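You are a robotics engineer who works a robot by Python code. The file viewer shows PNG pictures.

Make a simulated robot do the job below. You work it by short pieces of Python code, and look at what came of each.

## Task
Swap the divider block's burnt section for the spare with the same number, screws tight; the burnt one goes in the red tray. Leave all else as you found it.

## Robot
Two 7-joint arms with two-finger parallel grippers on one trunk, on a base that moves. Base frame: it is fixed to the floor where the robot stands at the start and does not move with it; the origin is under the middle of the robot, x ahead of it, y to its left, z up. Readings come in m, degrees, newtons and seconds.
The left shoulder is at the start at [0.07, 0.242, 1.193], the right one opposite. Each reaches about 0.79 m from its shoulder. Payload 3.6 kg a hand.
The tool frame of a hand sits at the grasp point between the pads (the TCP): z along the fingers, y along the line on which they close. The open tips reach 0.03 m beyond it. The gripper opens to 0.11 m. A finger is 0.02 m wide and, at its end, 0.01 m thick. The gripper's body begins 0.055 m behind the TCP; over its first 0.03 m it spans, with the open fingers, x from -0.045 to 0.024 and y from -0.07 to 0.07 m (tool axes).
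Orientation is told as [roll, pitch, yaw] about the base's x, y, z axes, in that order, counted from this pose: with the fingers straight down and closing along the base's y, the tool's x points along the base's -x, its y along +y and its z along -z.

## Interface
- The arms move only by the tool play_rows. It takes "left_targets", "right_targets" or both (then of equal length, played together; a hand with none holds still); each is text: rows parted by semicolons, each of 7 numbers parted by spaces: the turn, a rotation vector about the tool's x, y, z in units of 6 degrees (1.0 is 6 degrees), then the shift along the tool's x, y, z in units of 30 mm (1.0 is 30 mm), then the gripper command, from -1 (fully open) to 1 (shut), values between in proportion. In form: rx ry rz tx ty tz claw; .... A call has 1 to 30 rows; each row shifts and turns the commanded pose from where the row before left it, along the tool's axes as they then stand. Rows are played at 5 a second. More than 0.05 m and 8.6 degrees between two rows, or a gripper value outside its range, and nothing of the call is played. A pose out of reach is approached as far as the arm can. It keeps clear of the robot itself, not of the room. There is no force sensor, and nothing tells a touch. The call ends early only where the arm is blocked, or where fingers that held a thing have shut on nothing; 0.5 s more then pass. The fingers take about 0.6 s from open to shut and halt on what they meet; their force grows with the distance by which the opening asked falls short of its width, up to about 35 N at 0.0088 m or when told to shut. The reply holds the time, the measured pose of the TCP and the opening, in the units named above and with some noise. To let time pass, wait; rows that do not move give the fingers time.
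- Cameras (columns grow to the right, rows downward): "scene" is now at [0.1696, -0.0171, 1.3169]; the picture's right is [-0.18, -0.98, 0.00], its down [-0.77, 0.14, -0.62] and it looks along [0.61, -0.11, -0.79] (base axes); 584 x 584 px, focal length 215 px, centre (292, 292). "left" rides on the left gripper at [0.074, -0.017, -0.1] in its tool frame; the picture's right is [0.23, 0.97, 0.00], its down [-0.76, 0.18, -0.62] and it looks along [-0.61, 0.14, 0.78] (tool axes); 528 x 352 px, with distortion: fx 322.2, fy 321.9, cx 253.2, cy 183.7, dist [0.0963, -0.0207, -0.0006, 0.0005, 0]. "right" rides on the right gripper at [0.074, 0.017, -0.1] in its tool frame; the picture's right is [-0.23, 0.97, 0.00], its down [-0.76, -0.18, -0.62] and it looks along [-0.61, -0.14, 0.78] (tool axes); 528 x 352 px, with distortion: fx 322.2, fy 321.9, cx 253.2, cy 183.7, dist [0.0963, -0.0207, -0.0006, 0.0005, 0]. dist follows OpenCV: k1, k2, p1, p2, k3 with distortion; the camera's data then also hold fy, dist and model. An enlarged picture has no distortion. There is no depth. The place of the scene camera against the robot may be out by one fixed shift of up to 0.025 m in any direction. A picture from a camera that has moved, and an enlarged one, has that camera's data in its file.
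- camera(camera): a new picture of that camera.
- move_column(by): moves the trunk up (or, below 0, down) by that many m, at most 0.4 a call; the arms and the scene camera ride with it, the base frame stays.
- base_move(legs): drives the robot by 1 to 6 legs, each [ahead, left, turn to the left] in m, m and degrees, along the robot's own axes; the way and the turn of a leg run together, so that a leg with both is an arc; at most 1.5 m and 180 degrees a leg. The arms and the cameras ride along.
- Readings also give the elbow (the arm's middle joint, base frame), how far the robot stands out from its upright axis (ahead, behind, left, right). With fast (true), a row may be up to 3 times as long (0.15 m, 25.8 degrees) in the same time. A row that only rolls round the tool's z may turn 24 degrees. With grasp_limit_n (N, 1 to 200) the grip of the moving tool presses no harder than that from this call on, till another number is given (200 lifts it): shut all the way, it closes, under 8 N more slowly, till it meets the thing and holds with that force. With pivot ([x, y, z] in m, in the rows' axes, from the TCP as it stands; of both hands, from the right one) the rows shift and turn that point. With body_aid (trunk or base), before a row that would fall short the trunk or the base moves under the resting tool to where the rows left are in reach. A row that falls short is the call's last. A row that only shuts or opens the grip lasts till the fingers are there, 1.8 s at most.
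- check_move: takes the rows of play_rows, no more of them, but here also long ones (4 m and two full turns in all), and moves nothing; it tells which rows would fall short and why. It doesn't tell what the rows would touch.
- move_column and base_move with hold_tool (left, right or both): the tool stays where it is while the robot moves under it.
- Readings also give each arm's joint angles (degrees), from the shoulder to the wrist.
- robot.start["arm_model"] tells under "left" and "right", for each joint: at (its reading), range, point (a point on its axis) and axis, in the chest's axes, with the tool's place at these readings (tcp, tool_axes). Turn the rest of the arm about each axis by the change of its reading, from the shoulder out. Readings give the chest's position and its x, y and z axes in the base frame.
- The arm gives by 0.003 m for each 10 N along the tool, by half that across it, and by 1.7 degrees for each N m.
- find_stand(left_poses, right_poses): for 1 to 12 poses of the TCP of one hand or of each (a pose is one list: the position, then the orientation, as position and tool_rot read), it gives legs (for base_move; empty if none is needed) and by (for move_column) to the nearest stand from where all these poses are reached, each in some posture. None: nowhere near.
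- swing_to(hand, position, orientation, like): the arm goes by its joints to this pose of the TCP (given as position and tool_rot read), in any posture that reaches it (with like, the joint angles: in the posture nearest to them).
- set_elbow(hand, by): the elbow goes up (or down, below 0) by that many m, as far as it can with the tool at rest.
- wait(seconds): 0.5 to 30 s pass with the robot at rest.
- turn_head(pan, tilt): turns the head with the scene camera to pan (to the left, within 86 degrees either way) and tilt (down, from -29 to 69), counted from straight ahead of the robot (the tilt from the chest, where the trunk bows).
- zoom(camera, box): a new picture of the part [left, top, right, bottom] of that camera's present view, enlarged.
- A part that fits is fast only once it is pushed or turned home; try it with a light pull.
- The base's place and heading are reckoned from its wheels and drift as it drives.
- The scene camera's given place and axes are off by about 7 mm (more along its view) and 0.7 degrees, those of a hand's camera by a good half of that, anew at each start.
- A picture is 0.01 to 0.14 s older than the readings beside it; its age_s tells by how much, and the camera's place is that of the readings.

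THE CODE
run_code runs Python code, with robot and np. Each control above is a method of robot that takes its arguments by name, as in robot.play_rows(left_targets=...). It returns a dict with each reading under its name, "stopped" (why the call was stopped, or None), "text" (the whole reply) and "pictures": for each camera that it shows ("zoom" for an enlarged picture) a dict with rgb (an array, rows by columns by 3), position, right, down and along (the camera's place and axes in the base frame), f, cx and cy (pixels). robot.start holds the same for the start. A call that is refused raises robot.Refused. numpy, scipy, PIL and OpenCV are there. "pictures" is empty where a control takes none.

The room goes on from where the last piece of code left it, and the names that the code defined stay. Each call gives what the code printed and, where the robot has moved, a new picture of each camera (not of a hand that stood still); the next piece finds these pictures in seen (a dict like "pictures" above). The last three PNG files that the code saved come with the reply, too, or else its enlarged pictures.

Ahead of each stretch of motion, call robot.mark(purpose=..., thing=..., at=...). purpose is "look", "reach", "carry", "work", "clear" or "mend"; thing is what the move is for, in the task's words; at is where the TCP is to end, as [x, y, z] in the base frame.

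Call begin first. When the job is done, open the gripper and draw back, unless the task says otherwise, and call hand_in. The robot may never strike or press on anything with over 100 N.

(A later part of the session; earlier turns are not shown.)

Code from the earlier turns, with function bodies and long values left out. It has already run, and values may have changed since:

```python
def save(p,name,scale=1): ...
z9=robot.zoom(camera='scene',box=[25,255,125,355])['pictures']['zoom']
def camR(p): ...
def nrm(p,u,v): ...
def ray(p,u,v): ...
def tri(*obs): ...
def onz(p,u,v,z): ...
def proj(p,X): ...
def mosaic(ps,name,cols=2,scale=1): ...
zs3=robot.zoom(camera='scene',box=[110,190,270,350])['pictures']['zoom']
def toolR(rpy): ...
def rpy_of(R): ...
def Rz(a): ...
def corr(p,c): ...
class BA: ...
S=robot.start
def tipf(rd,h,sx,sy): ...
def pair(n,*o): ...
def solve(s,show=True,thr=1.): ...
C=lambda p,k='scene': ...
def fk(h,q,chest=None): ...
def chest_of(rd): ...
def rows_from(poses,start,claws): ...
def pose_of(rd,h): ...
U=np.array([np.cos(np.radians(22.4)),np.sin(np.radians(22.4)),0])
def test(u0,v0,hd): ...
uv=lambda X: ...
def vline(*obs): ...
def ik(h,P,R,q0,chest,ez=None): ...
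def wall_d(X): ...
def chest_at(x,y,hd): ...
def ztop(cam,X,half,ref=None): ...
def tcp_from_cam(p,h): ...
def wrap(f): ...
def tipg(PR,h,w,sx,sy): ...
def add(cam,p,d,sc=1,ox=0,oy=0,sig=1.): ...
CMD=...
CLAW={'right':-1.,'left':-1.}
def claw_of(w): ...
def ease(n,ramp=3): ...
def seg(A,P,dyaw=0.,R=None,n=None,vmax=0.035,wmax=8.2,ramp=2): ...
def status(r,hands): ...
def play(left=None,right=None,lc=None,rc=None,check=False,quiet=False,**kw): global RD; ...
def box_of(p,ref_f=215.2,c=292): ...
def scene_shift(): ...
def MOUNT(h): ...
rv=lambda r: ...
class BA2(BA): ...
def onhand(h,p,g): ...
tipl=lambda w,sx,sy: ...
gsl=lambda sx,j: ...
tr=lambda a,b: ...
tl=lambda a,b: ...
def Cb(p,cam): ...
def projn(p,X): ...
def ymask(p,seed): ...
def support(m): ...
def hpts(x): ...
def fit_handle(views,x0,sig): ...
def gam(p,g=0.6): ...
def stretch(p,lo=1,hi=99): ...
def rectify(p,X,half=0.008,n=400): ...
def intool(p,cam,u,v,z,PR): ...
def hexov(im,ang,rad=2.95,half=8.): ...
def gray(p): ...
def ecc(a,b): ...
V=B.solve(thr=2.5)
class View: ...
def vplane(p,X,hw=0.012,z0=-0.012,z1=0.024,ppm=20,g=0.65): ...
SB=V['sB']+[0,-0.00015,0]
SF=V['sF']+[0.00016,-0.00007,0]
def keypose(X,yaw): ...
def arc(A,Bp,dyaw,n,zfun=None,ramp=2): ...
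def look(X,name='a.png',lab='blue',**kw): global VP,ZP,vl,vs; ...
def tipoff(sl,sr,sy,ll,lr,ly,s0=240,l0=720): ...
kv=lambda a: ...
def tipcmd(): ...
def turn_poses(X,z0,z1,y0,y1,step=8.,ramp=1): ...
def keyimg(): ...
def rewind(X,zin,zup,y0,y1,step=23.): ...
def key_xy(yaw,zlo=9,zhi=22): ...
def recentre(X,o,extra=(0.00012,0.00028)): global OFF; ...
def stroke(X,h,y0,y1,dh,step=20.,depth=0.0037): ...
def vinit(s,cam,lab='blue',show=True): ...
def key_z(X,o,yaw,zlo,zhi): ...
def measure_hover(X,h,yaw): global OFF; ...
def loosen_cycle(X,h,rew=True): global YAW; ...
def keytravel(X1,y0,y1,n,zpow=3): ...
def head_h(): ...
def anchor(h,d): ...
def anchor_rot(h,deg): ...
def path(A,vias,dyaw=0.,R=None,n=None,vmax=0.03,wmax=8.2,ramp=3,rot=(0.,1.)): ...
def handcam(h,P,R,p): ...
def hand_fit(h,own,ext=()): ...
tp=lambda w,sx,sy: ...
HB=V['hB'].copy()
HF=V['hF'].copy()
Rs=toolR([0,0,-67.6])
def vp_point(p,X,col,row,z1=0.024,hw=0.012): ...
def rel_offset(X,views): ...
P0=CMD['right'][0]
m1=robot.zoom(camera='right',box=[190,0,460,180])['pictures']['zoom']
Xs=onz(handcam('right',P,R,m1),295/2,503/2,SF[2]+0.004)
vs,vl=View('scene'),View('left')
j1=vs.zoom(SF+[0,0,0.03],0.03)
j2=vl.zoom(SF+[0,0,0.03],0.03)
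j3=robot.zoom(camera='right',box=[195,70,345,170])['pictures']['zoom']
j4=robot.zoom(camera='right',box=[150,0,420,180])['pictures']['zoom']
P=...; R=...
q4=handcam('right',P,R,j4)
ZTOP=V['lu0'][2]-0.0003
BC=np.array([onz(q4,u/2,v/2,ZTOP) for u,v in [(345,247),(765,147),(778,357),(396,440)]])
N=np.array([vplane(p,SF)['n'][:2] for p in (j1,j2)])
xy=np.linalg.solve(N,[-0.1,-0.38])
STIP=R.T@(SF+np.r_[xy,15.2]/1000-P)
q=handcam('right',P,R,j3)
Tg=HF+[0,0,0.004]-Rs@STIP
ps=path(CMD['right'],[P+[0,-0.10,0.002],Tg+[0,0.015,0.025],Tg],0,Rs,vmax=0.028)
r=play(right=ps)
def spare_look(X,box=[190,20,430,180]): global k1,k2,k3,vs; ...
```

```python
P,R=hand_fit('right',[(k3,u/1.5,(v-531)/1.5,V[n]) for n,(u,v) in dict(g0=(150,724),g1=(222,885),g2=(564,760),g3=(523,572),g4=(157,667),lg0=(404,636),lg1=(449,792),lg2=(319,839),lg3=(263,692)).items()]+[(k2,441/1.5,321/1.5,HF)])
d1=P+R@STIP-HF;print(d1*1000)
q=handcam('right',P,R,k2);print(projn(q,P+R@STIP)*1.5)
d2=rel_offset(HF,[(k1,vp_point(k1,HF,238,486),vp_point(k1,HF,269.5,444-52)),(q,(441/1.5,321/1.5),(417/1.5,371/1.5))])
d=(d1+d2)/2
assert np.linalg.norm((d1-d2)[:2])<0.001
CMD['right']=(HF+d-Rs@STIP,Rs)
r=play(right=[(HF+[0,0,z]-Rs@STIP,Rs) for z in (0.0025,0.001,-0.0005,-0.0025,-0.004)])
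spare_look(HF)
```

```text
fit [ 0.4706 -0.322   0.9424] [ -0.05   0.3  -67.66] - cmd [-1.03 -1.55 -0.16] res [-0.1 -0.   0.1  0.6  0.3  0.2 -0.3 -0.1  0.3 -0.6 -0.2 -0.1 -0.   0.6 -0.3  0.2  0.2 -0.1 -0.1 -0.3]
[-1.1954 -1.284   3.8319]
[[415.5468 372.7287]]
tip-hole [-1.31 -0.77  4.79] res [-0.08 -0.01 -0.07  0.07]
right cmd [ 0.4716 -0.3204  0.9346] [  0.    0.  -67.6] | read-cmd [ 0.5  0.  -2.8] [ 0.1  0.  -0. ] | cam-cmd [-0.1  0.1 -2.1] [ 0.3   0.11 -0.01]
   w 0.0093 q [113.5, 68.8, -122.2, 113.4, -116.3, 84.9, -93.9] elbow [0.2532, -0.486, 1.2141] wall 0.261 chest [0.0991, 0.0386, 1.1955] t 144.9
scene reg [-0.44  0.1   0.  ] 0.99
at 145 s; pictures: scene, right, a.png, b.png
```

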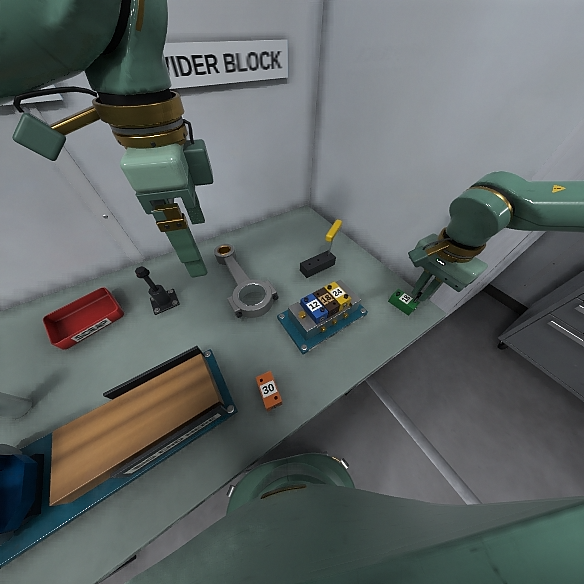

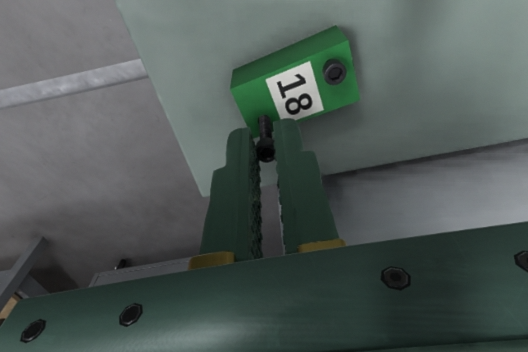

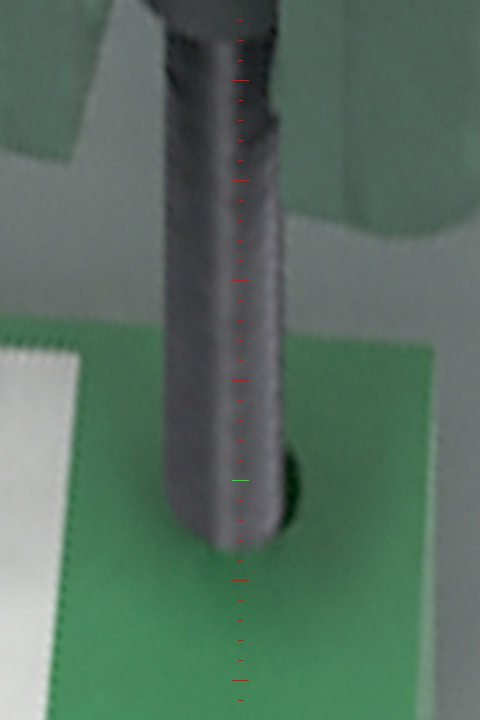

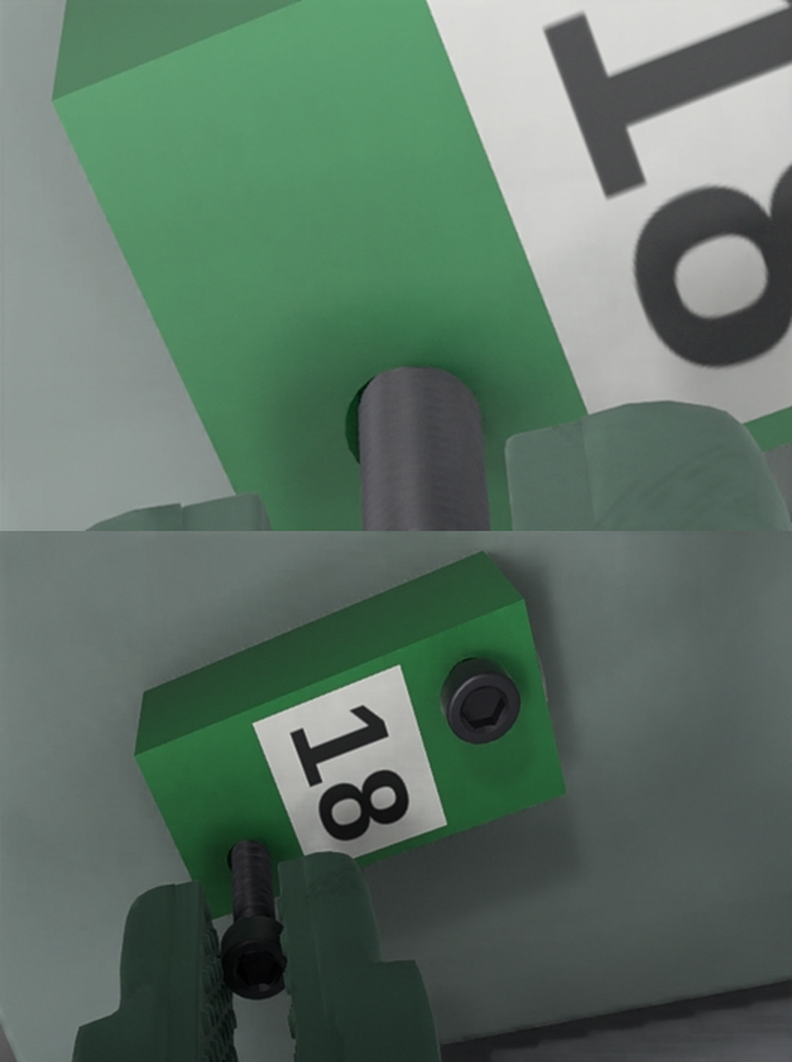

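```python
anchor('right',0.0005*U+[0,0,-0.001])
r=play(right=[(HF+[0,0,z]-Rs@STIP,Rs) for z in (-0.008,-0.013,-0.019,-0.024,-0.0262)])
assert abs(r['right_position'][2]-CMD['right'][0][2])<0.003 and r['right_grip_width']>0.008
P,R=CMD['right'];GC=(HF+HB)/2;gy=np.degrees(np.arctan2(*(V['g3']-V['g0']+V['g2']-V['g1'])[1::-1]));print(gy)
Rg=toolR([0,0,gy-90]);Tg=np.r_[GC[:2],0.94]
robot.mark(purpose='clear',thing='front screw',at=list(Tg))
ps=[(P,R),(P+[0,0,0.004],R),(P+[0,0,0.014],R)];ps+=path(ps[-1],[(P+Tg)/2+[0,0,0.011],Tg],0,Rg,n=4,ramp=1)
r=play(right=ps,rc=[claw_of(w) for w in (0.024,0.024,0.03,0.05,0.07,0.082,0.082)])
n1=robot.zoom(camera='right',box=[150,50,390,210])['pictures']['zoom'];save(n1,'a.png',2)
Rl=toolR([0,0,-67.6]);BCn=(SB+SF)/2
psl=path(CMD['left'],[[0.492,-0.04,1.04],[BCn[0],BCn[1],0.98]],0,Rl);play(left=psl,check=True)
```

```text
right cmd [ 0.4716 -0.3204  0.9124] [  0.    0.  -67.6] | read-cmd [0.8 1.3 0. ] [ 0.1  0.  -0. ] | cam-cmd [0.9 1.1 0.9] [ 0.14  0.08 -0.01]
   w 0.0093 q [110.3, 68.0, -122.3, 112.4, -117.0, 81.6, -92.0] elbow [0.2583, -0.4826, 1.2084] wall 0.255 chest [0.099, 0.0386, 1.1955] t 146.2
31.19020996596069
right cmd [ 0.485  -0.3056  0.94  ] [  0.     0.   -58.81] | read-cmd [-0.5  0.3 -0.7] [ 0.2  0.3 -0.5] | cam-cmd [-0.4  1.9 -0.1] [ 0.3   0.26 -0.31]
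   w 0.0825 q [113.3, 65.2, -121.0, 111.7, -114.7, 85.4, -101.0] elbow [0.2726, -0.473, 1.2201] wall 0.238 chest [0.099, 0.0385, 1.1955] t 148.3
12 every row is in reach
at 148 s; pictures: scene, right, a.png
```

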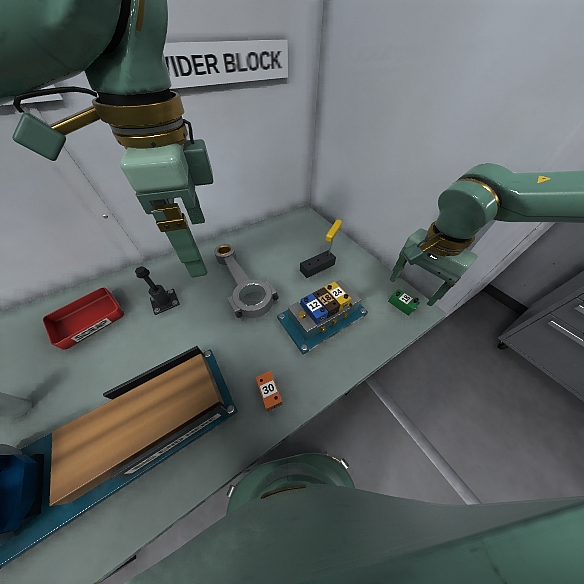

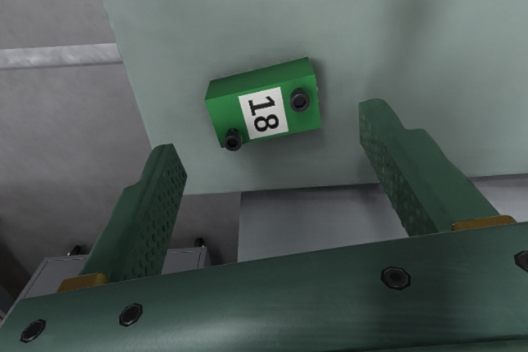

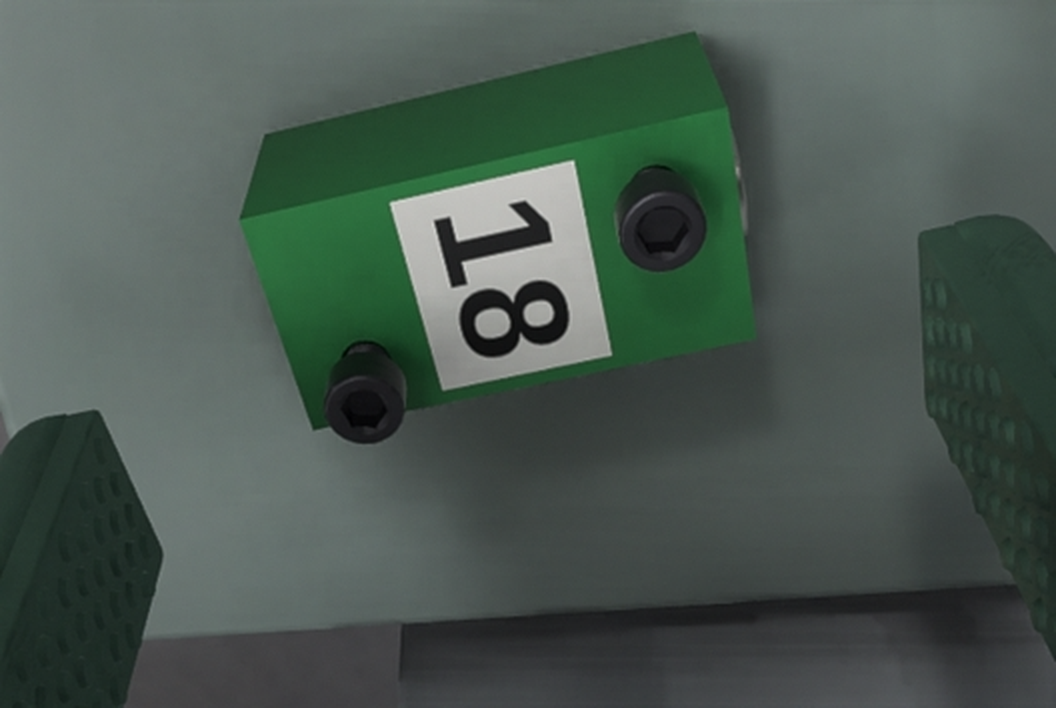

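```python
robot.mark(purpose='reach',thing='burnt section 18',at=[BCn[0],BCn[1],0.932])
anchor('left',[-0.0005,0.0007,0.001]);anchor_rot('left',[0.25,0.2,0.2])
psl=path(CMD['left'],[[0.492,-0.04,1.04],[BCn[0],BCn[1],0.975]],0,Rl)
r=play(left=psl,lc=list(np.linspace(-1,claw_of(0.082),len(psl))))
o1_=robot.zoom(camera='left',box=[120,20,390,200])['pictures']['zoom'];save(o1_,'a.png',2)
```

```text
left cmd [ 0.4886 -0.101   0.975 ] [  0.    0.  -67.6] | read-cmd [-2.3  0.4  0.4] [ 0.  -0.1 -0.5] | cam-cmd [-1.3 -1.8  1.9] [ 0.    0.11 -0.28]
   w 0.0818 q [87.9, -13.7, -82.4, 68.0, 116.6, -117.5, 52.1] elbow [0.4109, 0.1762, 1.1451] wall 0.558 chest [0.0991, 0.0386, 1.1954] t 151.2
at 151 s; pictures: scene, left, a.png
```

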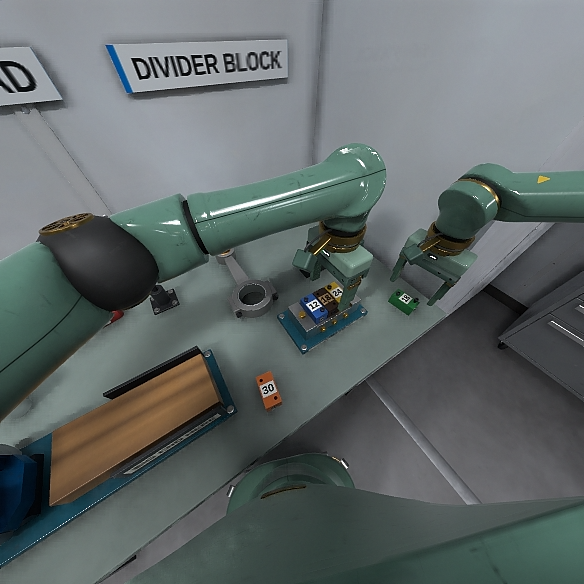

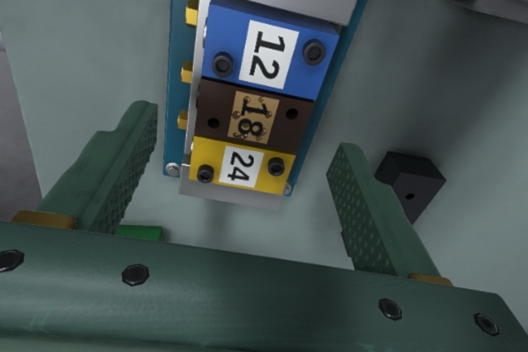

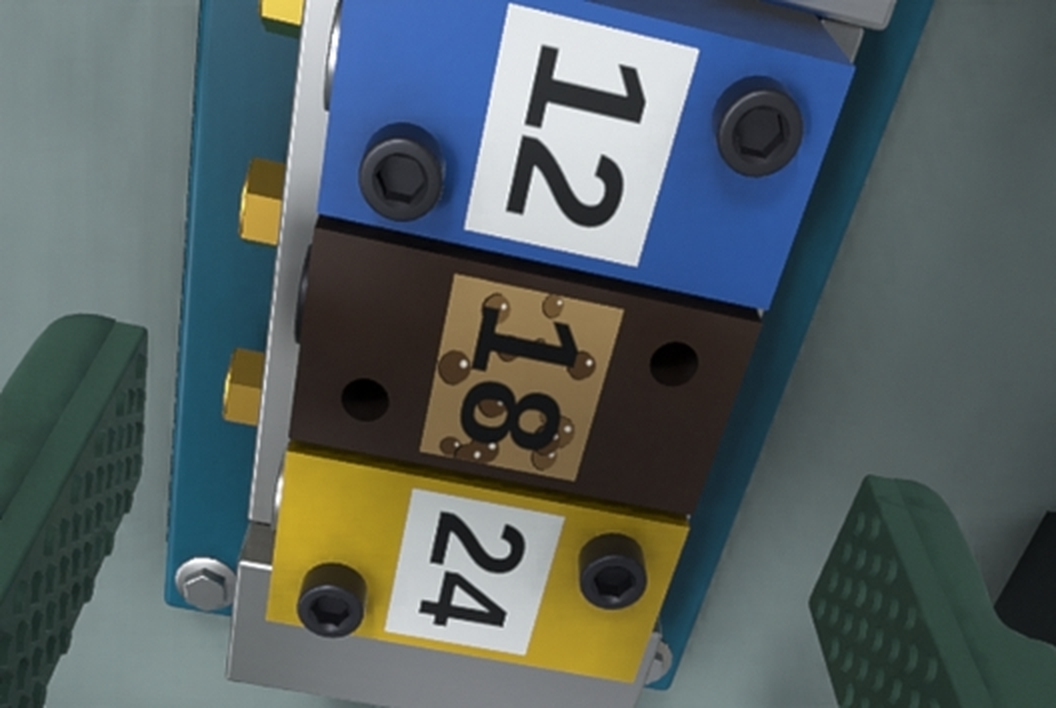

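```python
P,R=hand_fit('left',[(o1_,u/2,v/2,V[n]) for n,(u,v) in dict(lu0=(699,49),lu1=(637,267),lu2=(464,230),lu3=(509,3),uF=(400,178),uB=(759,133),yB=(613,580),yF=(330,610),ly0=(564,516),ly1=(526,655),ly2=(385,629),ly3=(413,489)).items()])
assert np.linalg.norm(P-CMD['left'][0])<0.004
anchor('left',0.7*(P-CMD['left'][0]));anchor_rot('left',[0,0,-0.2])
ps=seg(CMD['left'],[BCn[0],BCn[1],0.932],0,Rl,vmax=0.014)
r=play(left=ps+[ps[-1]],lc=[claw_of(0.082)]*(len(ps)-1)+[claw_of(0.074),1.0],grasp_limit_n=200)
o2_=robot.zoom(camera='left',box=[120,60,390,240])['pictures']['zoom']
assert 0.054<r['left_grip_width']<0.063
robot.mark(purpose='carry',thing='burnt section 18, to the red tray',at=[0.577,0.445,0.892])
P,R=CMD['left']
r=play(left=[(P+[0,0,d],R) for d in (0.002,0.006,0.013,0.022,0.033,0.045,0.055,0.06)])
o3_=robot.zoom(camera='left',box=[120,60,390,240])['pictures']['zoom'];mosaic([o2_,o3_],'a.png')
```

```text
fit [ 0.4873 -0.1021  0.9758] [ -0.09   0.07 -67.94] - cmd [-1.24 -1.06  0.78] res [ 0.3  1.2 -0.4 -0.5 -0.8 -0.8  0.1  0.2  0.4  0.6  1.  -0.4 -0.  -0.3 -0.1 -0.3  0.5  1.3 -1.   0.1 -0.4 -0.9  0.2 -0.8]
left cmd [ 0.4886 -0.101   0.932 ] [  0.    0.  -67.6] | read-cmd [-1.2  0.4  0.9] [-0.3 -0.1 -0.1] | cam-cmd [-0.1 -1.5  1.1] [-0.2  -0.03  0.04]
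   w 0.0579 q [82.7, -13.6, -84.0, 66.5, 109.5, -112.9, 48.5] elbow [0.406, 0.1798, 1.1192] wall 0.564 chest [0.0989, 0.0387, 1.1954] t 153.7
left cmd [ 0.4886 -0.101   0.992 ] [  0.    0.  -67.6] | read-cmd [ 0.4 -0.9  0. ] [-0.3 -0.1 -0.1] | cam-cmd [ 1.   0.5 -0.1] [-0.27  0.05  0.05]
   w 0.0579 q [90.1, -13.3, -82.1, 68.6, 119.0, -118.1, 53.2] elbow [0.4132, 0.1766, 1.1564] wall 0.558 chest [0.0993, 0.0384, 1.1954] t 155.6
at 156 s; pictures: scene, left, a.png
```

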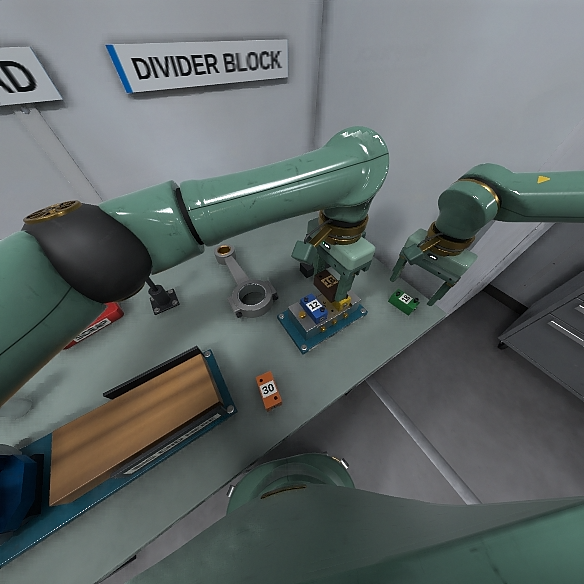

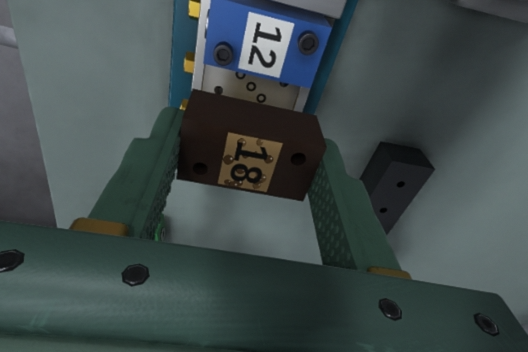

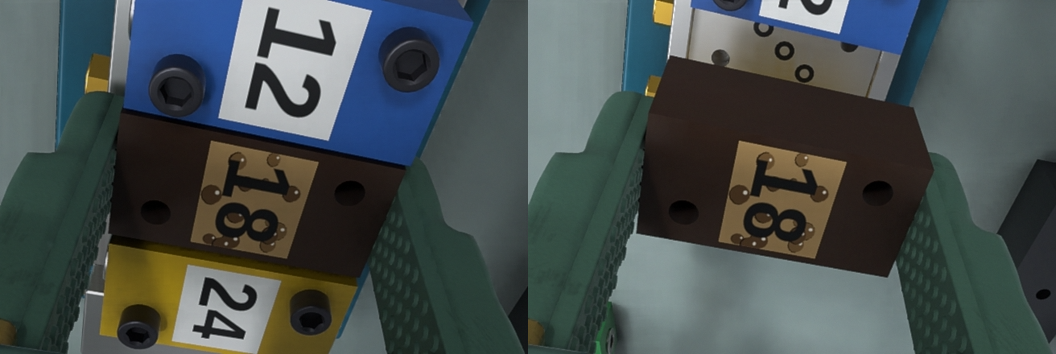

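```python
o4_=robot.zoom(camera='left',box=[180,45,330,145])['pictures']['zoom'];save(o4_,'a.png',2)
z9c=C(z9)
for z in (0.88,0.885,0.89):
    c=np.array([onz(z9c,u,v,z) for u,v in [(413,110),(490,231),(112,425),(57,279)]]);print(z,c.mean(0),np.linalg.norm(c[0]-c[1]),np.linalg.norm(c[1]-c[2]),np.degrees(np.arctan2(*(c[2]-c[1]+c[3]-c[0])[1::-1])))
lf0=C(S['pictures']['left'],'left')
for a,b in [((413,110),(425,173)),((490,231),(420,121)),((112,425),(526,92)),((57,279),(522,145))]: print('rim',tri((z9c,*a),(lf0,*b)))
print('bolt top',[onz(C(zs3),100/1.5,362/1.5,z) for z in (0.94,0.96,0.98)])
TR=np.array([0.572,0.438,0.85]);Rt=toolR([0,0,35.])
psl=path(CMD['left'],[[0.495,0.02,1.03],[0.525,0.28,1.03],[0.562,0.41,1.0],[TR[0],TR[1],0.955]],102.6,Rt,vmax=0.042);play(left=psl,check=True)
```

```text
0.88 [0.5793 0.4465 0.88  ] 0.09923595025676415 0.12961666934236954 125.18285725615404
0.885 [0.5745 0.4409 0.885 ] 0.09803984979611112 0.12805438715020484 125.18285725615401
0.89 [0.5697 0.4353 0.89  ] 0.09684374933545839 0.12649210495803995 125.18285725615407
rim (array([0.6589, 0.4215, 0.8783]), [np.float64(2.0), np.float64(2.0)])
rim (array([0.5685, 0.3545, 0.8883]), [np.float64(1.9), np.float64(1.9)])
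rim (array([0.504 , 0.4731, 0.8786]), [np.float64(0.2), np.float64(0.2)])
rim (array([0.5768, 0.523 , 0.8844]), [np.float64(0.5), np.float64(0.5)])
bolt top [array([0.6381, 0.3037, 0.94  ]), array([0.6123, 0.2857, 0.96  ]), array([0.5864, 0.2677, 0.98  ])]
18 every row is in reach
at 156 s; pictures: scene, a.png
```

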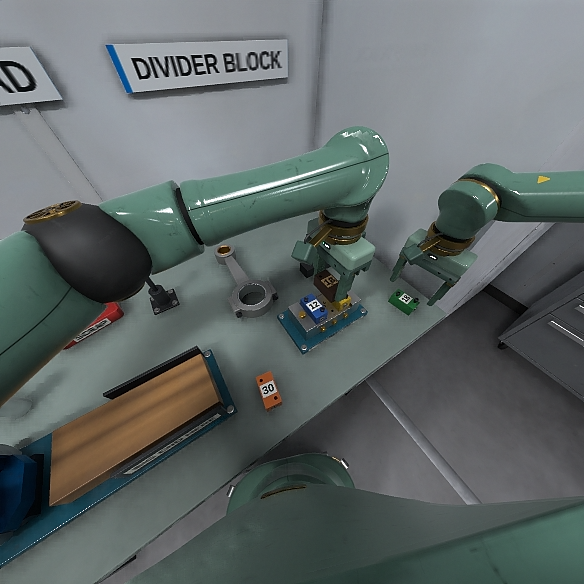

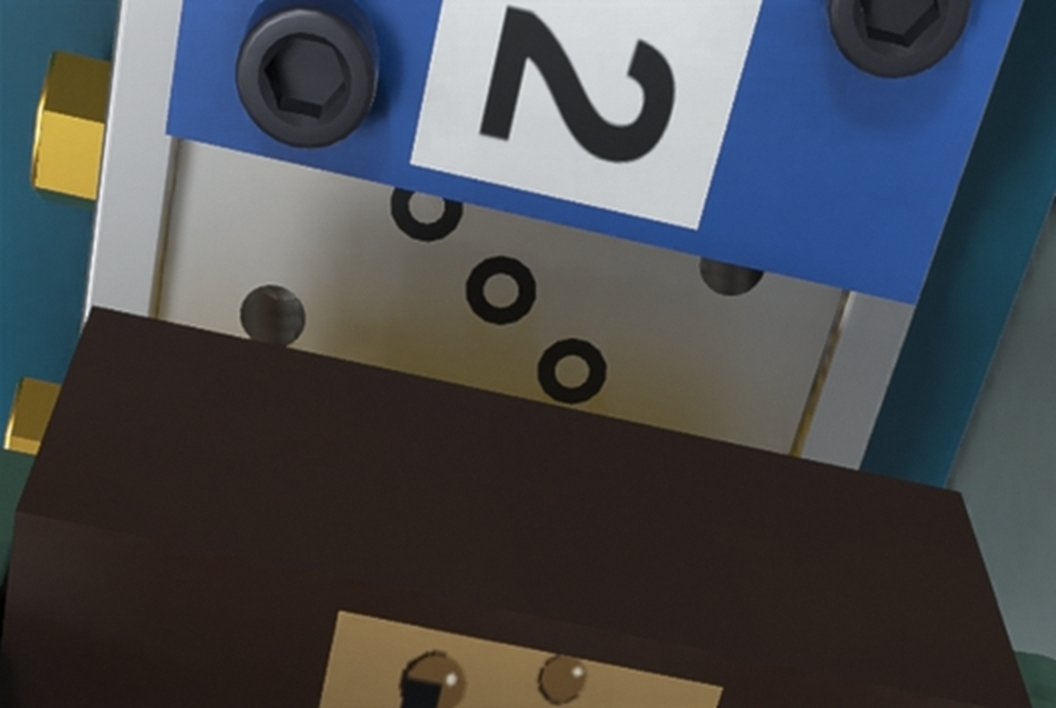

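```python
TR=np.array([0.575,0.441,0.85])
psl=path(CMD['left'],[[0.495,0.02,1.03],[0.525,0.28,1.03],[0.565,0.413,1.0],[TR[0],TR[1],0.955]],102.6,Rt,vmax=0.042)
r=play(left=psl[:8])
robot.mark(purpose='look',thing='red tray and the way to it',at=list(CMD['left'][0]))
r=robot.turn_head(pan=35,tilt=48);print(r['head pan, tilt'])
```

```text
left cmd [0.5044 0.1299 1.03  ] [  0.     0.   -25.92] | read-cmd [-0.9  0.7  0.8] [-0.4  0.1 -0.1] | cam-cmd [ 0.2 -0.9  1.6] [-0.3   0.08 -0.19]
   w 0.0579 q [99.2, 28.6, -86.4, 104.9, 130.0, -114.5, 88.3] elbow [0.4062, 0.4022, 1.1994] wall 0.769 chest [0.0993, 0.0387, 1.1955] t 157.7
[35.0, 48.0]
at 159 s; pictures: scene, left
```

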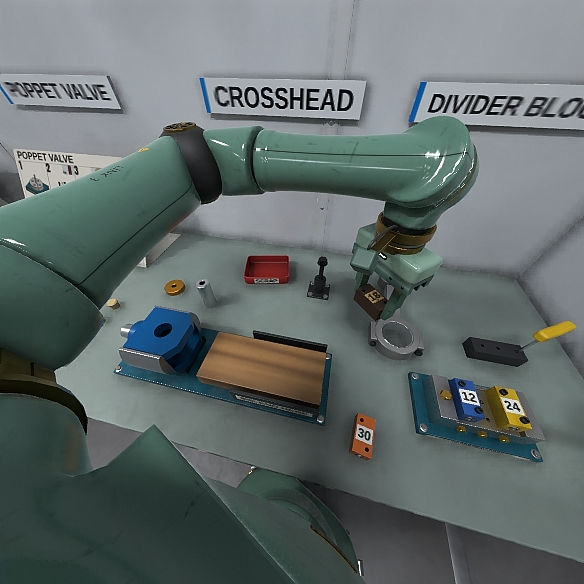

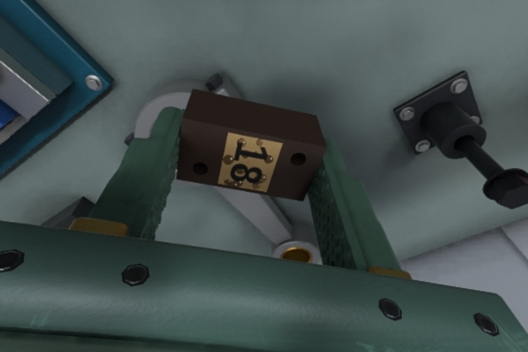

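```python
robot.mark(purpose='carry',thing='burnt section 18, to the red tray',at=[TR[0],TR[1],0.892])
r=play(left=psl[8:])
p1=ztop('scene',TR+[0,0,0.05],48);save(p1,'a.png',1.5)
p2=robot.zoom(camera='left',box=[60,0,480,280])['pictures']['zoom'];save(p2,'b.png',2)
```

```text
left cmd [0.575 0.441 0.955] [ 0.  0. 35.] | read-cmd [ 0.8 -0.6 -1.9] [-0.2 -0.  -0.1] | cam-cmd [ 2.8 -1.6 -1.8] [-0.28  0.06  0.02]
   w 0.0579 q [89.7, 59.3, -87.2, 83.5, 118.5, -102.7, 91.4] elbow [0.3027, 0.5331, 1.1681] wall 0.930 chest [0.0994, 0.0385, 1.1963] t 162.4
at 162 s; pictures: scene, left, a.png, b.png
```

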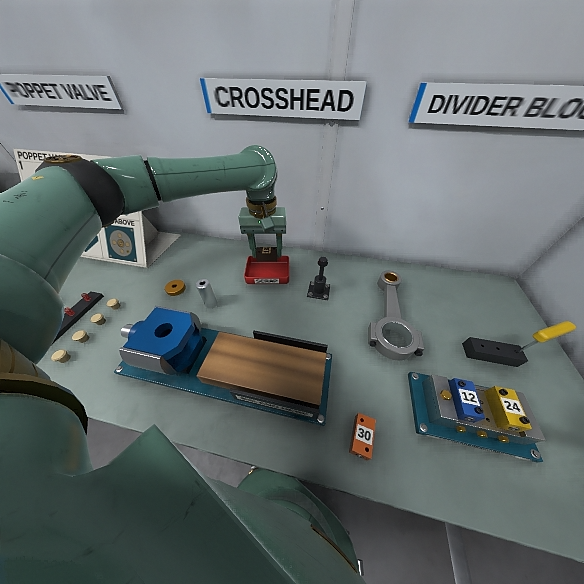

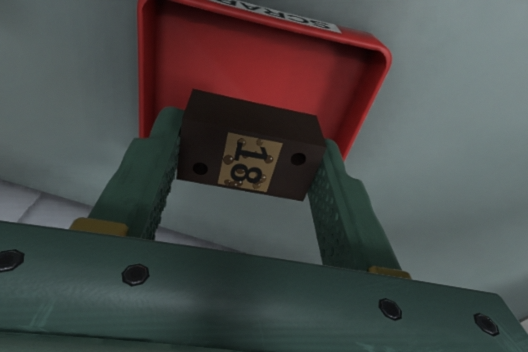

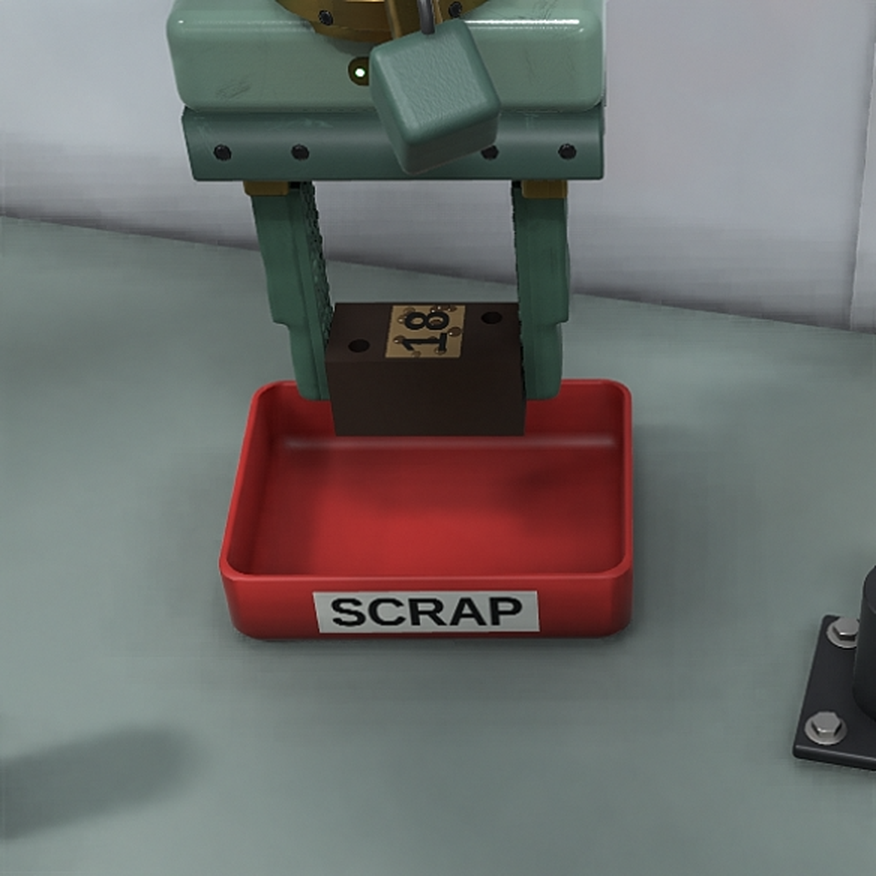

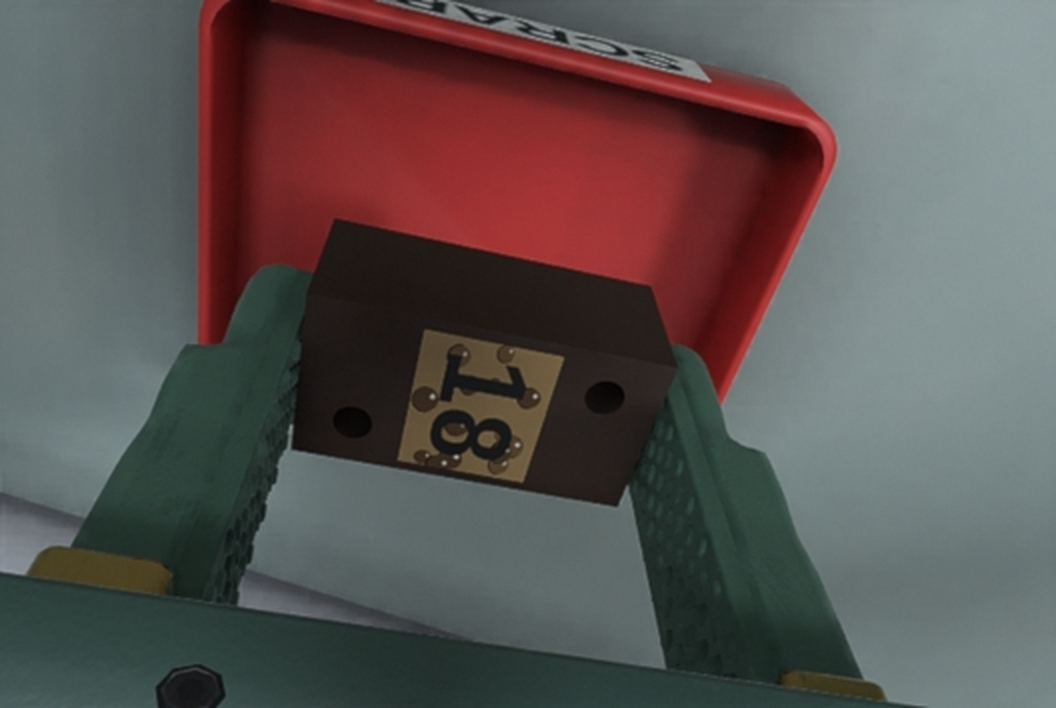

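```python
P,R=CMD['left']
r=play(left=[(np.r_[P[:2],z],R) for z in (0.947,0.933,0.918,0.905,0.898,0.8945,0.8925)])
p3=ztop('scene',TR+[0,0,0.03],40)
P,R=CMD['left']
robot.mark(purpose='clear',thing='burnt section 18',at=list(P+[0,0,0.09]))
r=play(left=[(P+[0,0,d],R) for d in (0,0.005,0.02,0.045,0.075,0.10)],lc=claw_of(0.075))
p4=ztop('scene',TR+[0,0,0.03],40);mosaic([p3,p4],'a.png')
```

```text
left cmd [0.575  0.441  0.8925] [ 0.  0. 35.] | read-cmd [ 0.9 -0.6  0.1] [-0.1  0.  -0.1] | cam-cmd [ 1.7 -2.1 -0.8] [-0.26 -0.08 -0.09]
   w 0.0579 q [82.4, 57.5, -87.2, 80.6, 111.6, -93.7, 86.7] elbow [0.3051, 0.5299, 1.1432] wall 0.926 chest [0.0993, 0.0385, 1.1964] t 163.9
left cmd [0.575  0.441  0.9925] [ 0.  0. 35.] | read-cmd [ 0.4 -0.1 -3.2] [-0.1 -0.1 -0.1] | cam-cmd [ 0.7 -0.2 -0.8] [-0.09  0.04 -0.08]
   w 0.0746 q [93.6, 60.0, -86.0, 84.7, 123.1, -109.3, 94.8] elbow [0.3021, 0.5361, 1.1851] wall 0.933 chest [0.0991, 0.0383, 1.1964] t 166.4
at 166 s; pictures: scene, left, a.png
```

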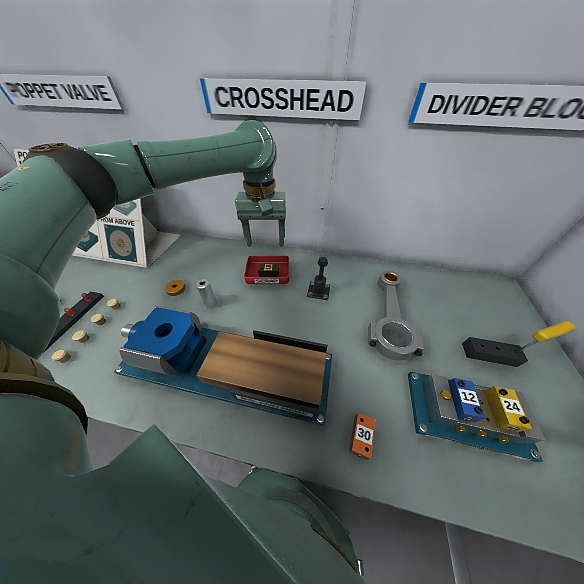

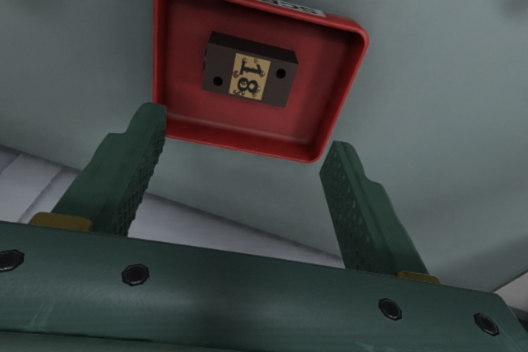

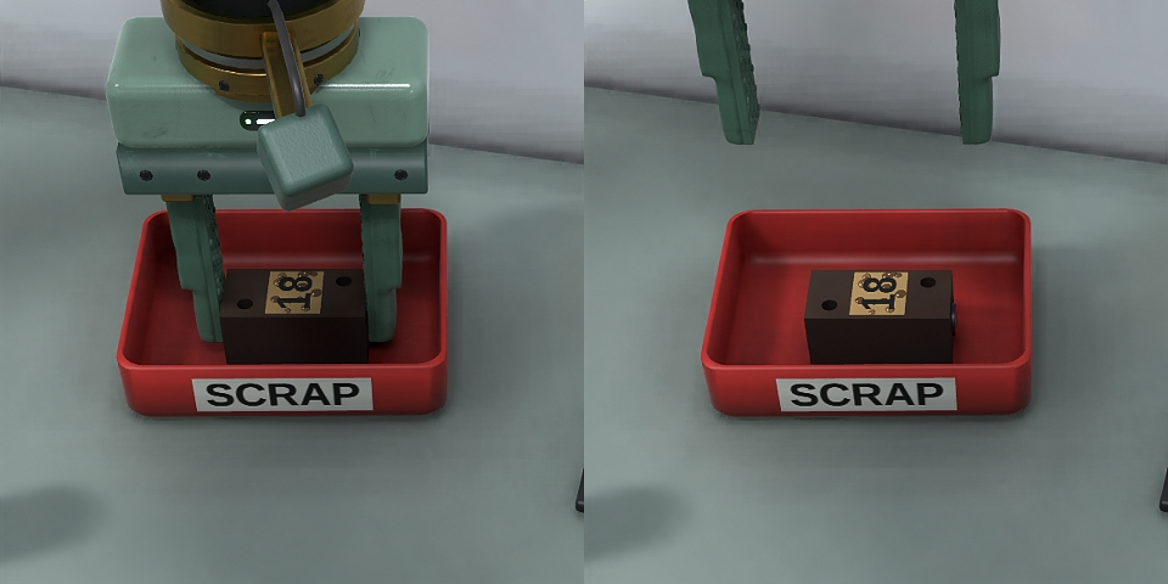

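```python
robot.mark(purpose='clear',thing='red tray',at=[0.50,0.11,1.12])
psl=path(CMD['left'],[[0.565,0.41,1.045],[0.535,0.28,1.10],[0.50,0.11,1.122]],-120,toolR([0,0,-85]),vmax=0.042)
r=play(left=psl,lc=list(np.linspace(CLAW['left'],-1,len(psl))))
robot.mark(purpose='look',thing='divider block and spare section 18',at=list(CMD['right'][0]))
r=robot.turn_head(pan=-10.2,tilt=51.9)
vs,vl=View('scene'),View('left')
n1=robot.zoom(camera='right',box=[150,50,390,210])['pictures']['zoom'];save(n1,'a.png',2)
save(vs.zoom(BCn-[0,0,0.015],0.05),'b.png',1.5)
```

```text
left cmd [0.5   0.11  1.122] [  0.   0. -85.] | read-cmd [ 0.9  1.2 -0.5] [-0.1 -0.   0. ] | cam-cmd [ 2.3  1.  -1.7] [-0.11 -0.05  0.06]
   w 0.1083 q [103.4, 23.0, -75.1, 99.6, 147.6, -134.1, 43.2] elbow [0.4167, 0.3737, 1.2281] wall 0.739 chest [0.099, 0.0377, 1.1951] t 170.5
scene reg [-0.38  0.07  0.  ] 0.99
left reg [-2.13 -1.41  0.  ] 0.99
at 172 s; pictures: scene, left, a.png, b.png
```

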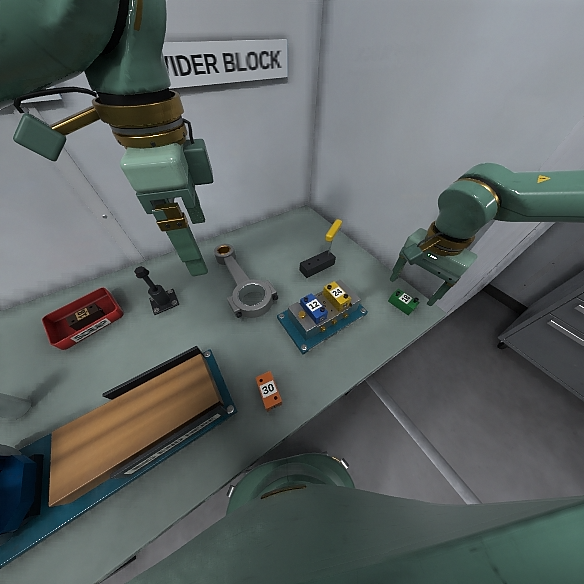

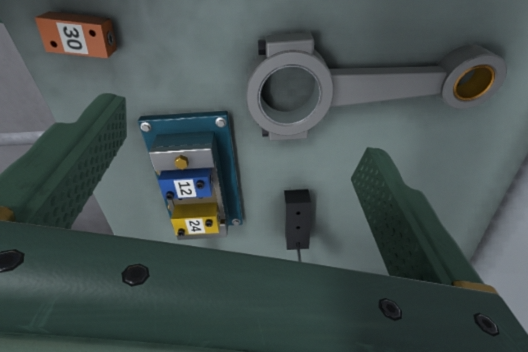

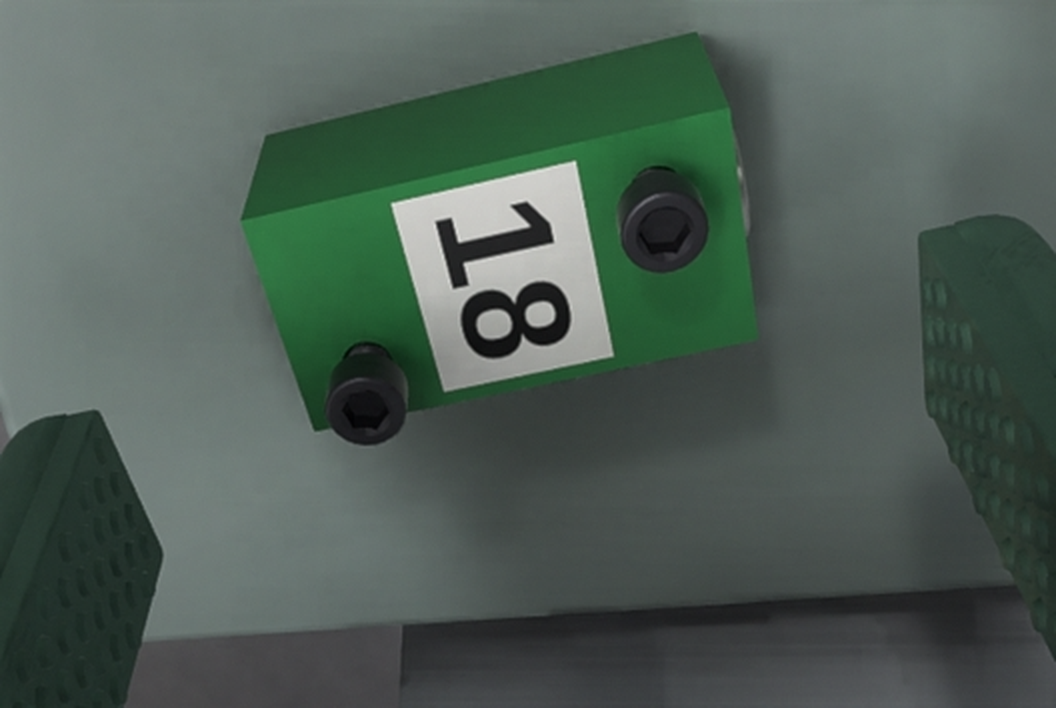

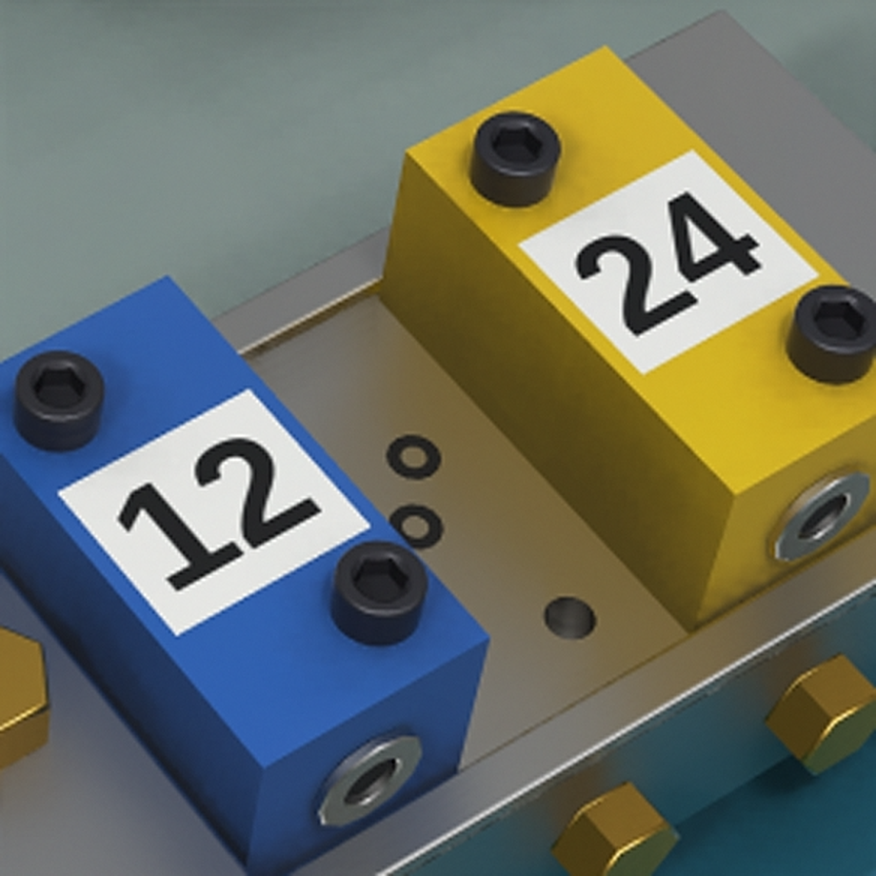

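```python
P,R=hand_fit('right',[(n1,u/2,v/2,V[n]) for n,(u,v) in dict(g0=(242,218),g1=(315,432),g2=(758,339),g3=(730,108),g4=(266,134),g5=(698,32),lg0=(576,161),lg1=(613,356),lg2=(444,392),lg3=(391,203)).items()])
anchor('right',0.7*(P-CMD['right'][0]));anchor_rot('right',[0.2,0.2,-0.3])
GC=np.mean([V['g%d'%i] for i in range(4)],0)
robot.mark(purpose='reach',thing='spare section 18',at=[GC[0],GC[1],0.888])
ps=seg(CMD['right'],[GC[0],GC[1],0.8885],0,Rg,vmax=0.015)
r=play(right=ps+[ps[-1]],rc=[claw_of(0.082)]*(len(ps)-1)+[claw_of(0.074),1.0],grasp_limit_n=200)
assert 0.054<r['right_grip_width']<0.063
robot.mark(purpose='carry',thing='spare section 18, into the divider block',at=[BCn[0],BCn[1],0.932])
P=CMD['right'][0];Tg=np.r_[BCn[:2],0.978]
ps=path(CMD['right'],[P+[0,0,0.03],P+[0,0.015,0.085],P+[0.001,0.10,0.106],Tg+[0,-0.018,0.012],Tg],-8.79,Rs,vmax=0.026);ps.append(ps[-1])
print(np.array([p[0] for p in ps]))
r=play(right=ps)
q1=robot.zoom(camera='right',box=[105,0,435,220])['pictures']['zoom'];save(q1,'a.png',2)
vs,vl=View('scene'),View('left')
q2=vs.zoom(BCn+[0,0,0.01],0.06);q3=vl.zoom(BCn+[0,0,0.01],0.04);save(q2,'b.png',1.5);save(q3,'c.png',2)
```

```text
fit [ 0.4846 -0.305   0.9393] [ -0.09   0.38 -59.08] - cmd [-0.42  0.6  -0.72] res [-0.1  1.3  0.3 -0.   0.5 -0.7 -0.7 -0.7  0.5  0.6 -0.7 -0.2 -0.5 -0.   0.2  0.6  0.2 -0.4  0.4 -0.2]
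right cmd [ 0.485  -0.3056  0.8885] [  0.     0.   -58.81] | read-cmd [-1.5 -0.9 -0.9] [-0.  -0.1  0.1] | cam-cmd [-0.5 -1.1  0.1] [ 0.06 -0.07  0.14]
   w 0.0579 q [107.4, 63.2, -123.7, 109.2, -116.0, 76.2, -97.0] elbow [0.2798, -0.4727, 1.2052] wall 0.232 chest [0.0988, 0.0376, 1.1956] t 174.1
[[ 0.485  -0.3056  0.894 ]
 [ 0.485  -0.3056  0.9049]
 [ 0.485  -0.3055  0.9212]
 [ 0.485  -0.3021  0.9456]
 [ 0.485  -0.2948  0.9671]
 [ 0.4851 -0.2848  0.9778]
 [ 0.4852 -0.2663  0.9852]
 [ 0.4855 -0.2423  0.9909]
 [ 0.4859 -0.2174  0.994 ]
 [ 0.4863 -0.1952  0.9944]
 [ 0.487  -0.1728  0.994 ]
 [ 0.4879 -0.1505  0.9929]
 [ 0.4885 -0.1291  0.9912]
 [ 0.4886 -0.1144  0.9885]
 [ 0.4886 -0.1054  0.9818]
 [ 0.4886 -0.101   0.978 ]
 [ 0.4886 -0.101   0.978 ]]
right cmd [ 0.4886 -0.101   0.978 ] [  0.    0.  -67.6] | read-cmd [-0.5  0.2 -0.6] [-0.1 -0.1  0.4] | cam-cmd [-0.8  0.3  0.2] [-0.02 -0.16  0.41]
   w 0.0579 q [110.6, 35.1, -109.9, 112.4, -111.5, 88.8, -64.1] elbow [0.387, -0.3599, 1.2434] wall 0.115 chest [0.0991, 0.0376, 1.1954] t 177.9
scene reg [-0.38  0.05  0.  ] 0.98
left reg [-2.16 -1.32  0.  ] 0.97
at 178 s; pictures: scene, right, a.png, b.png, c.png
```

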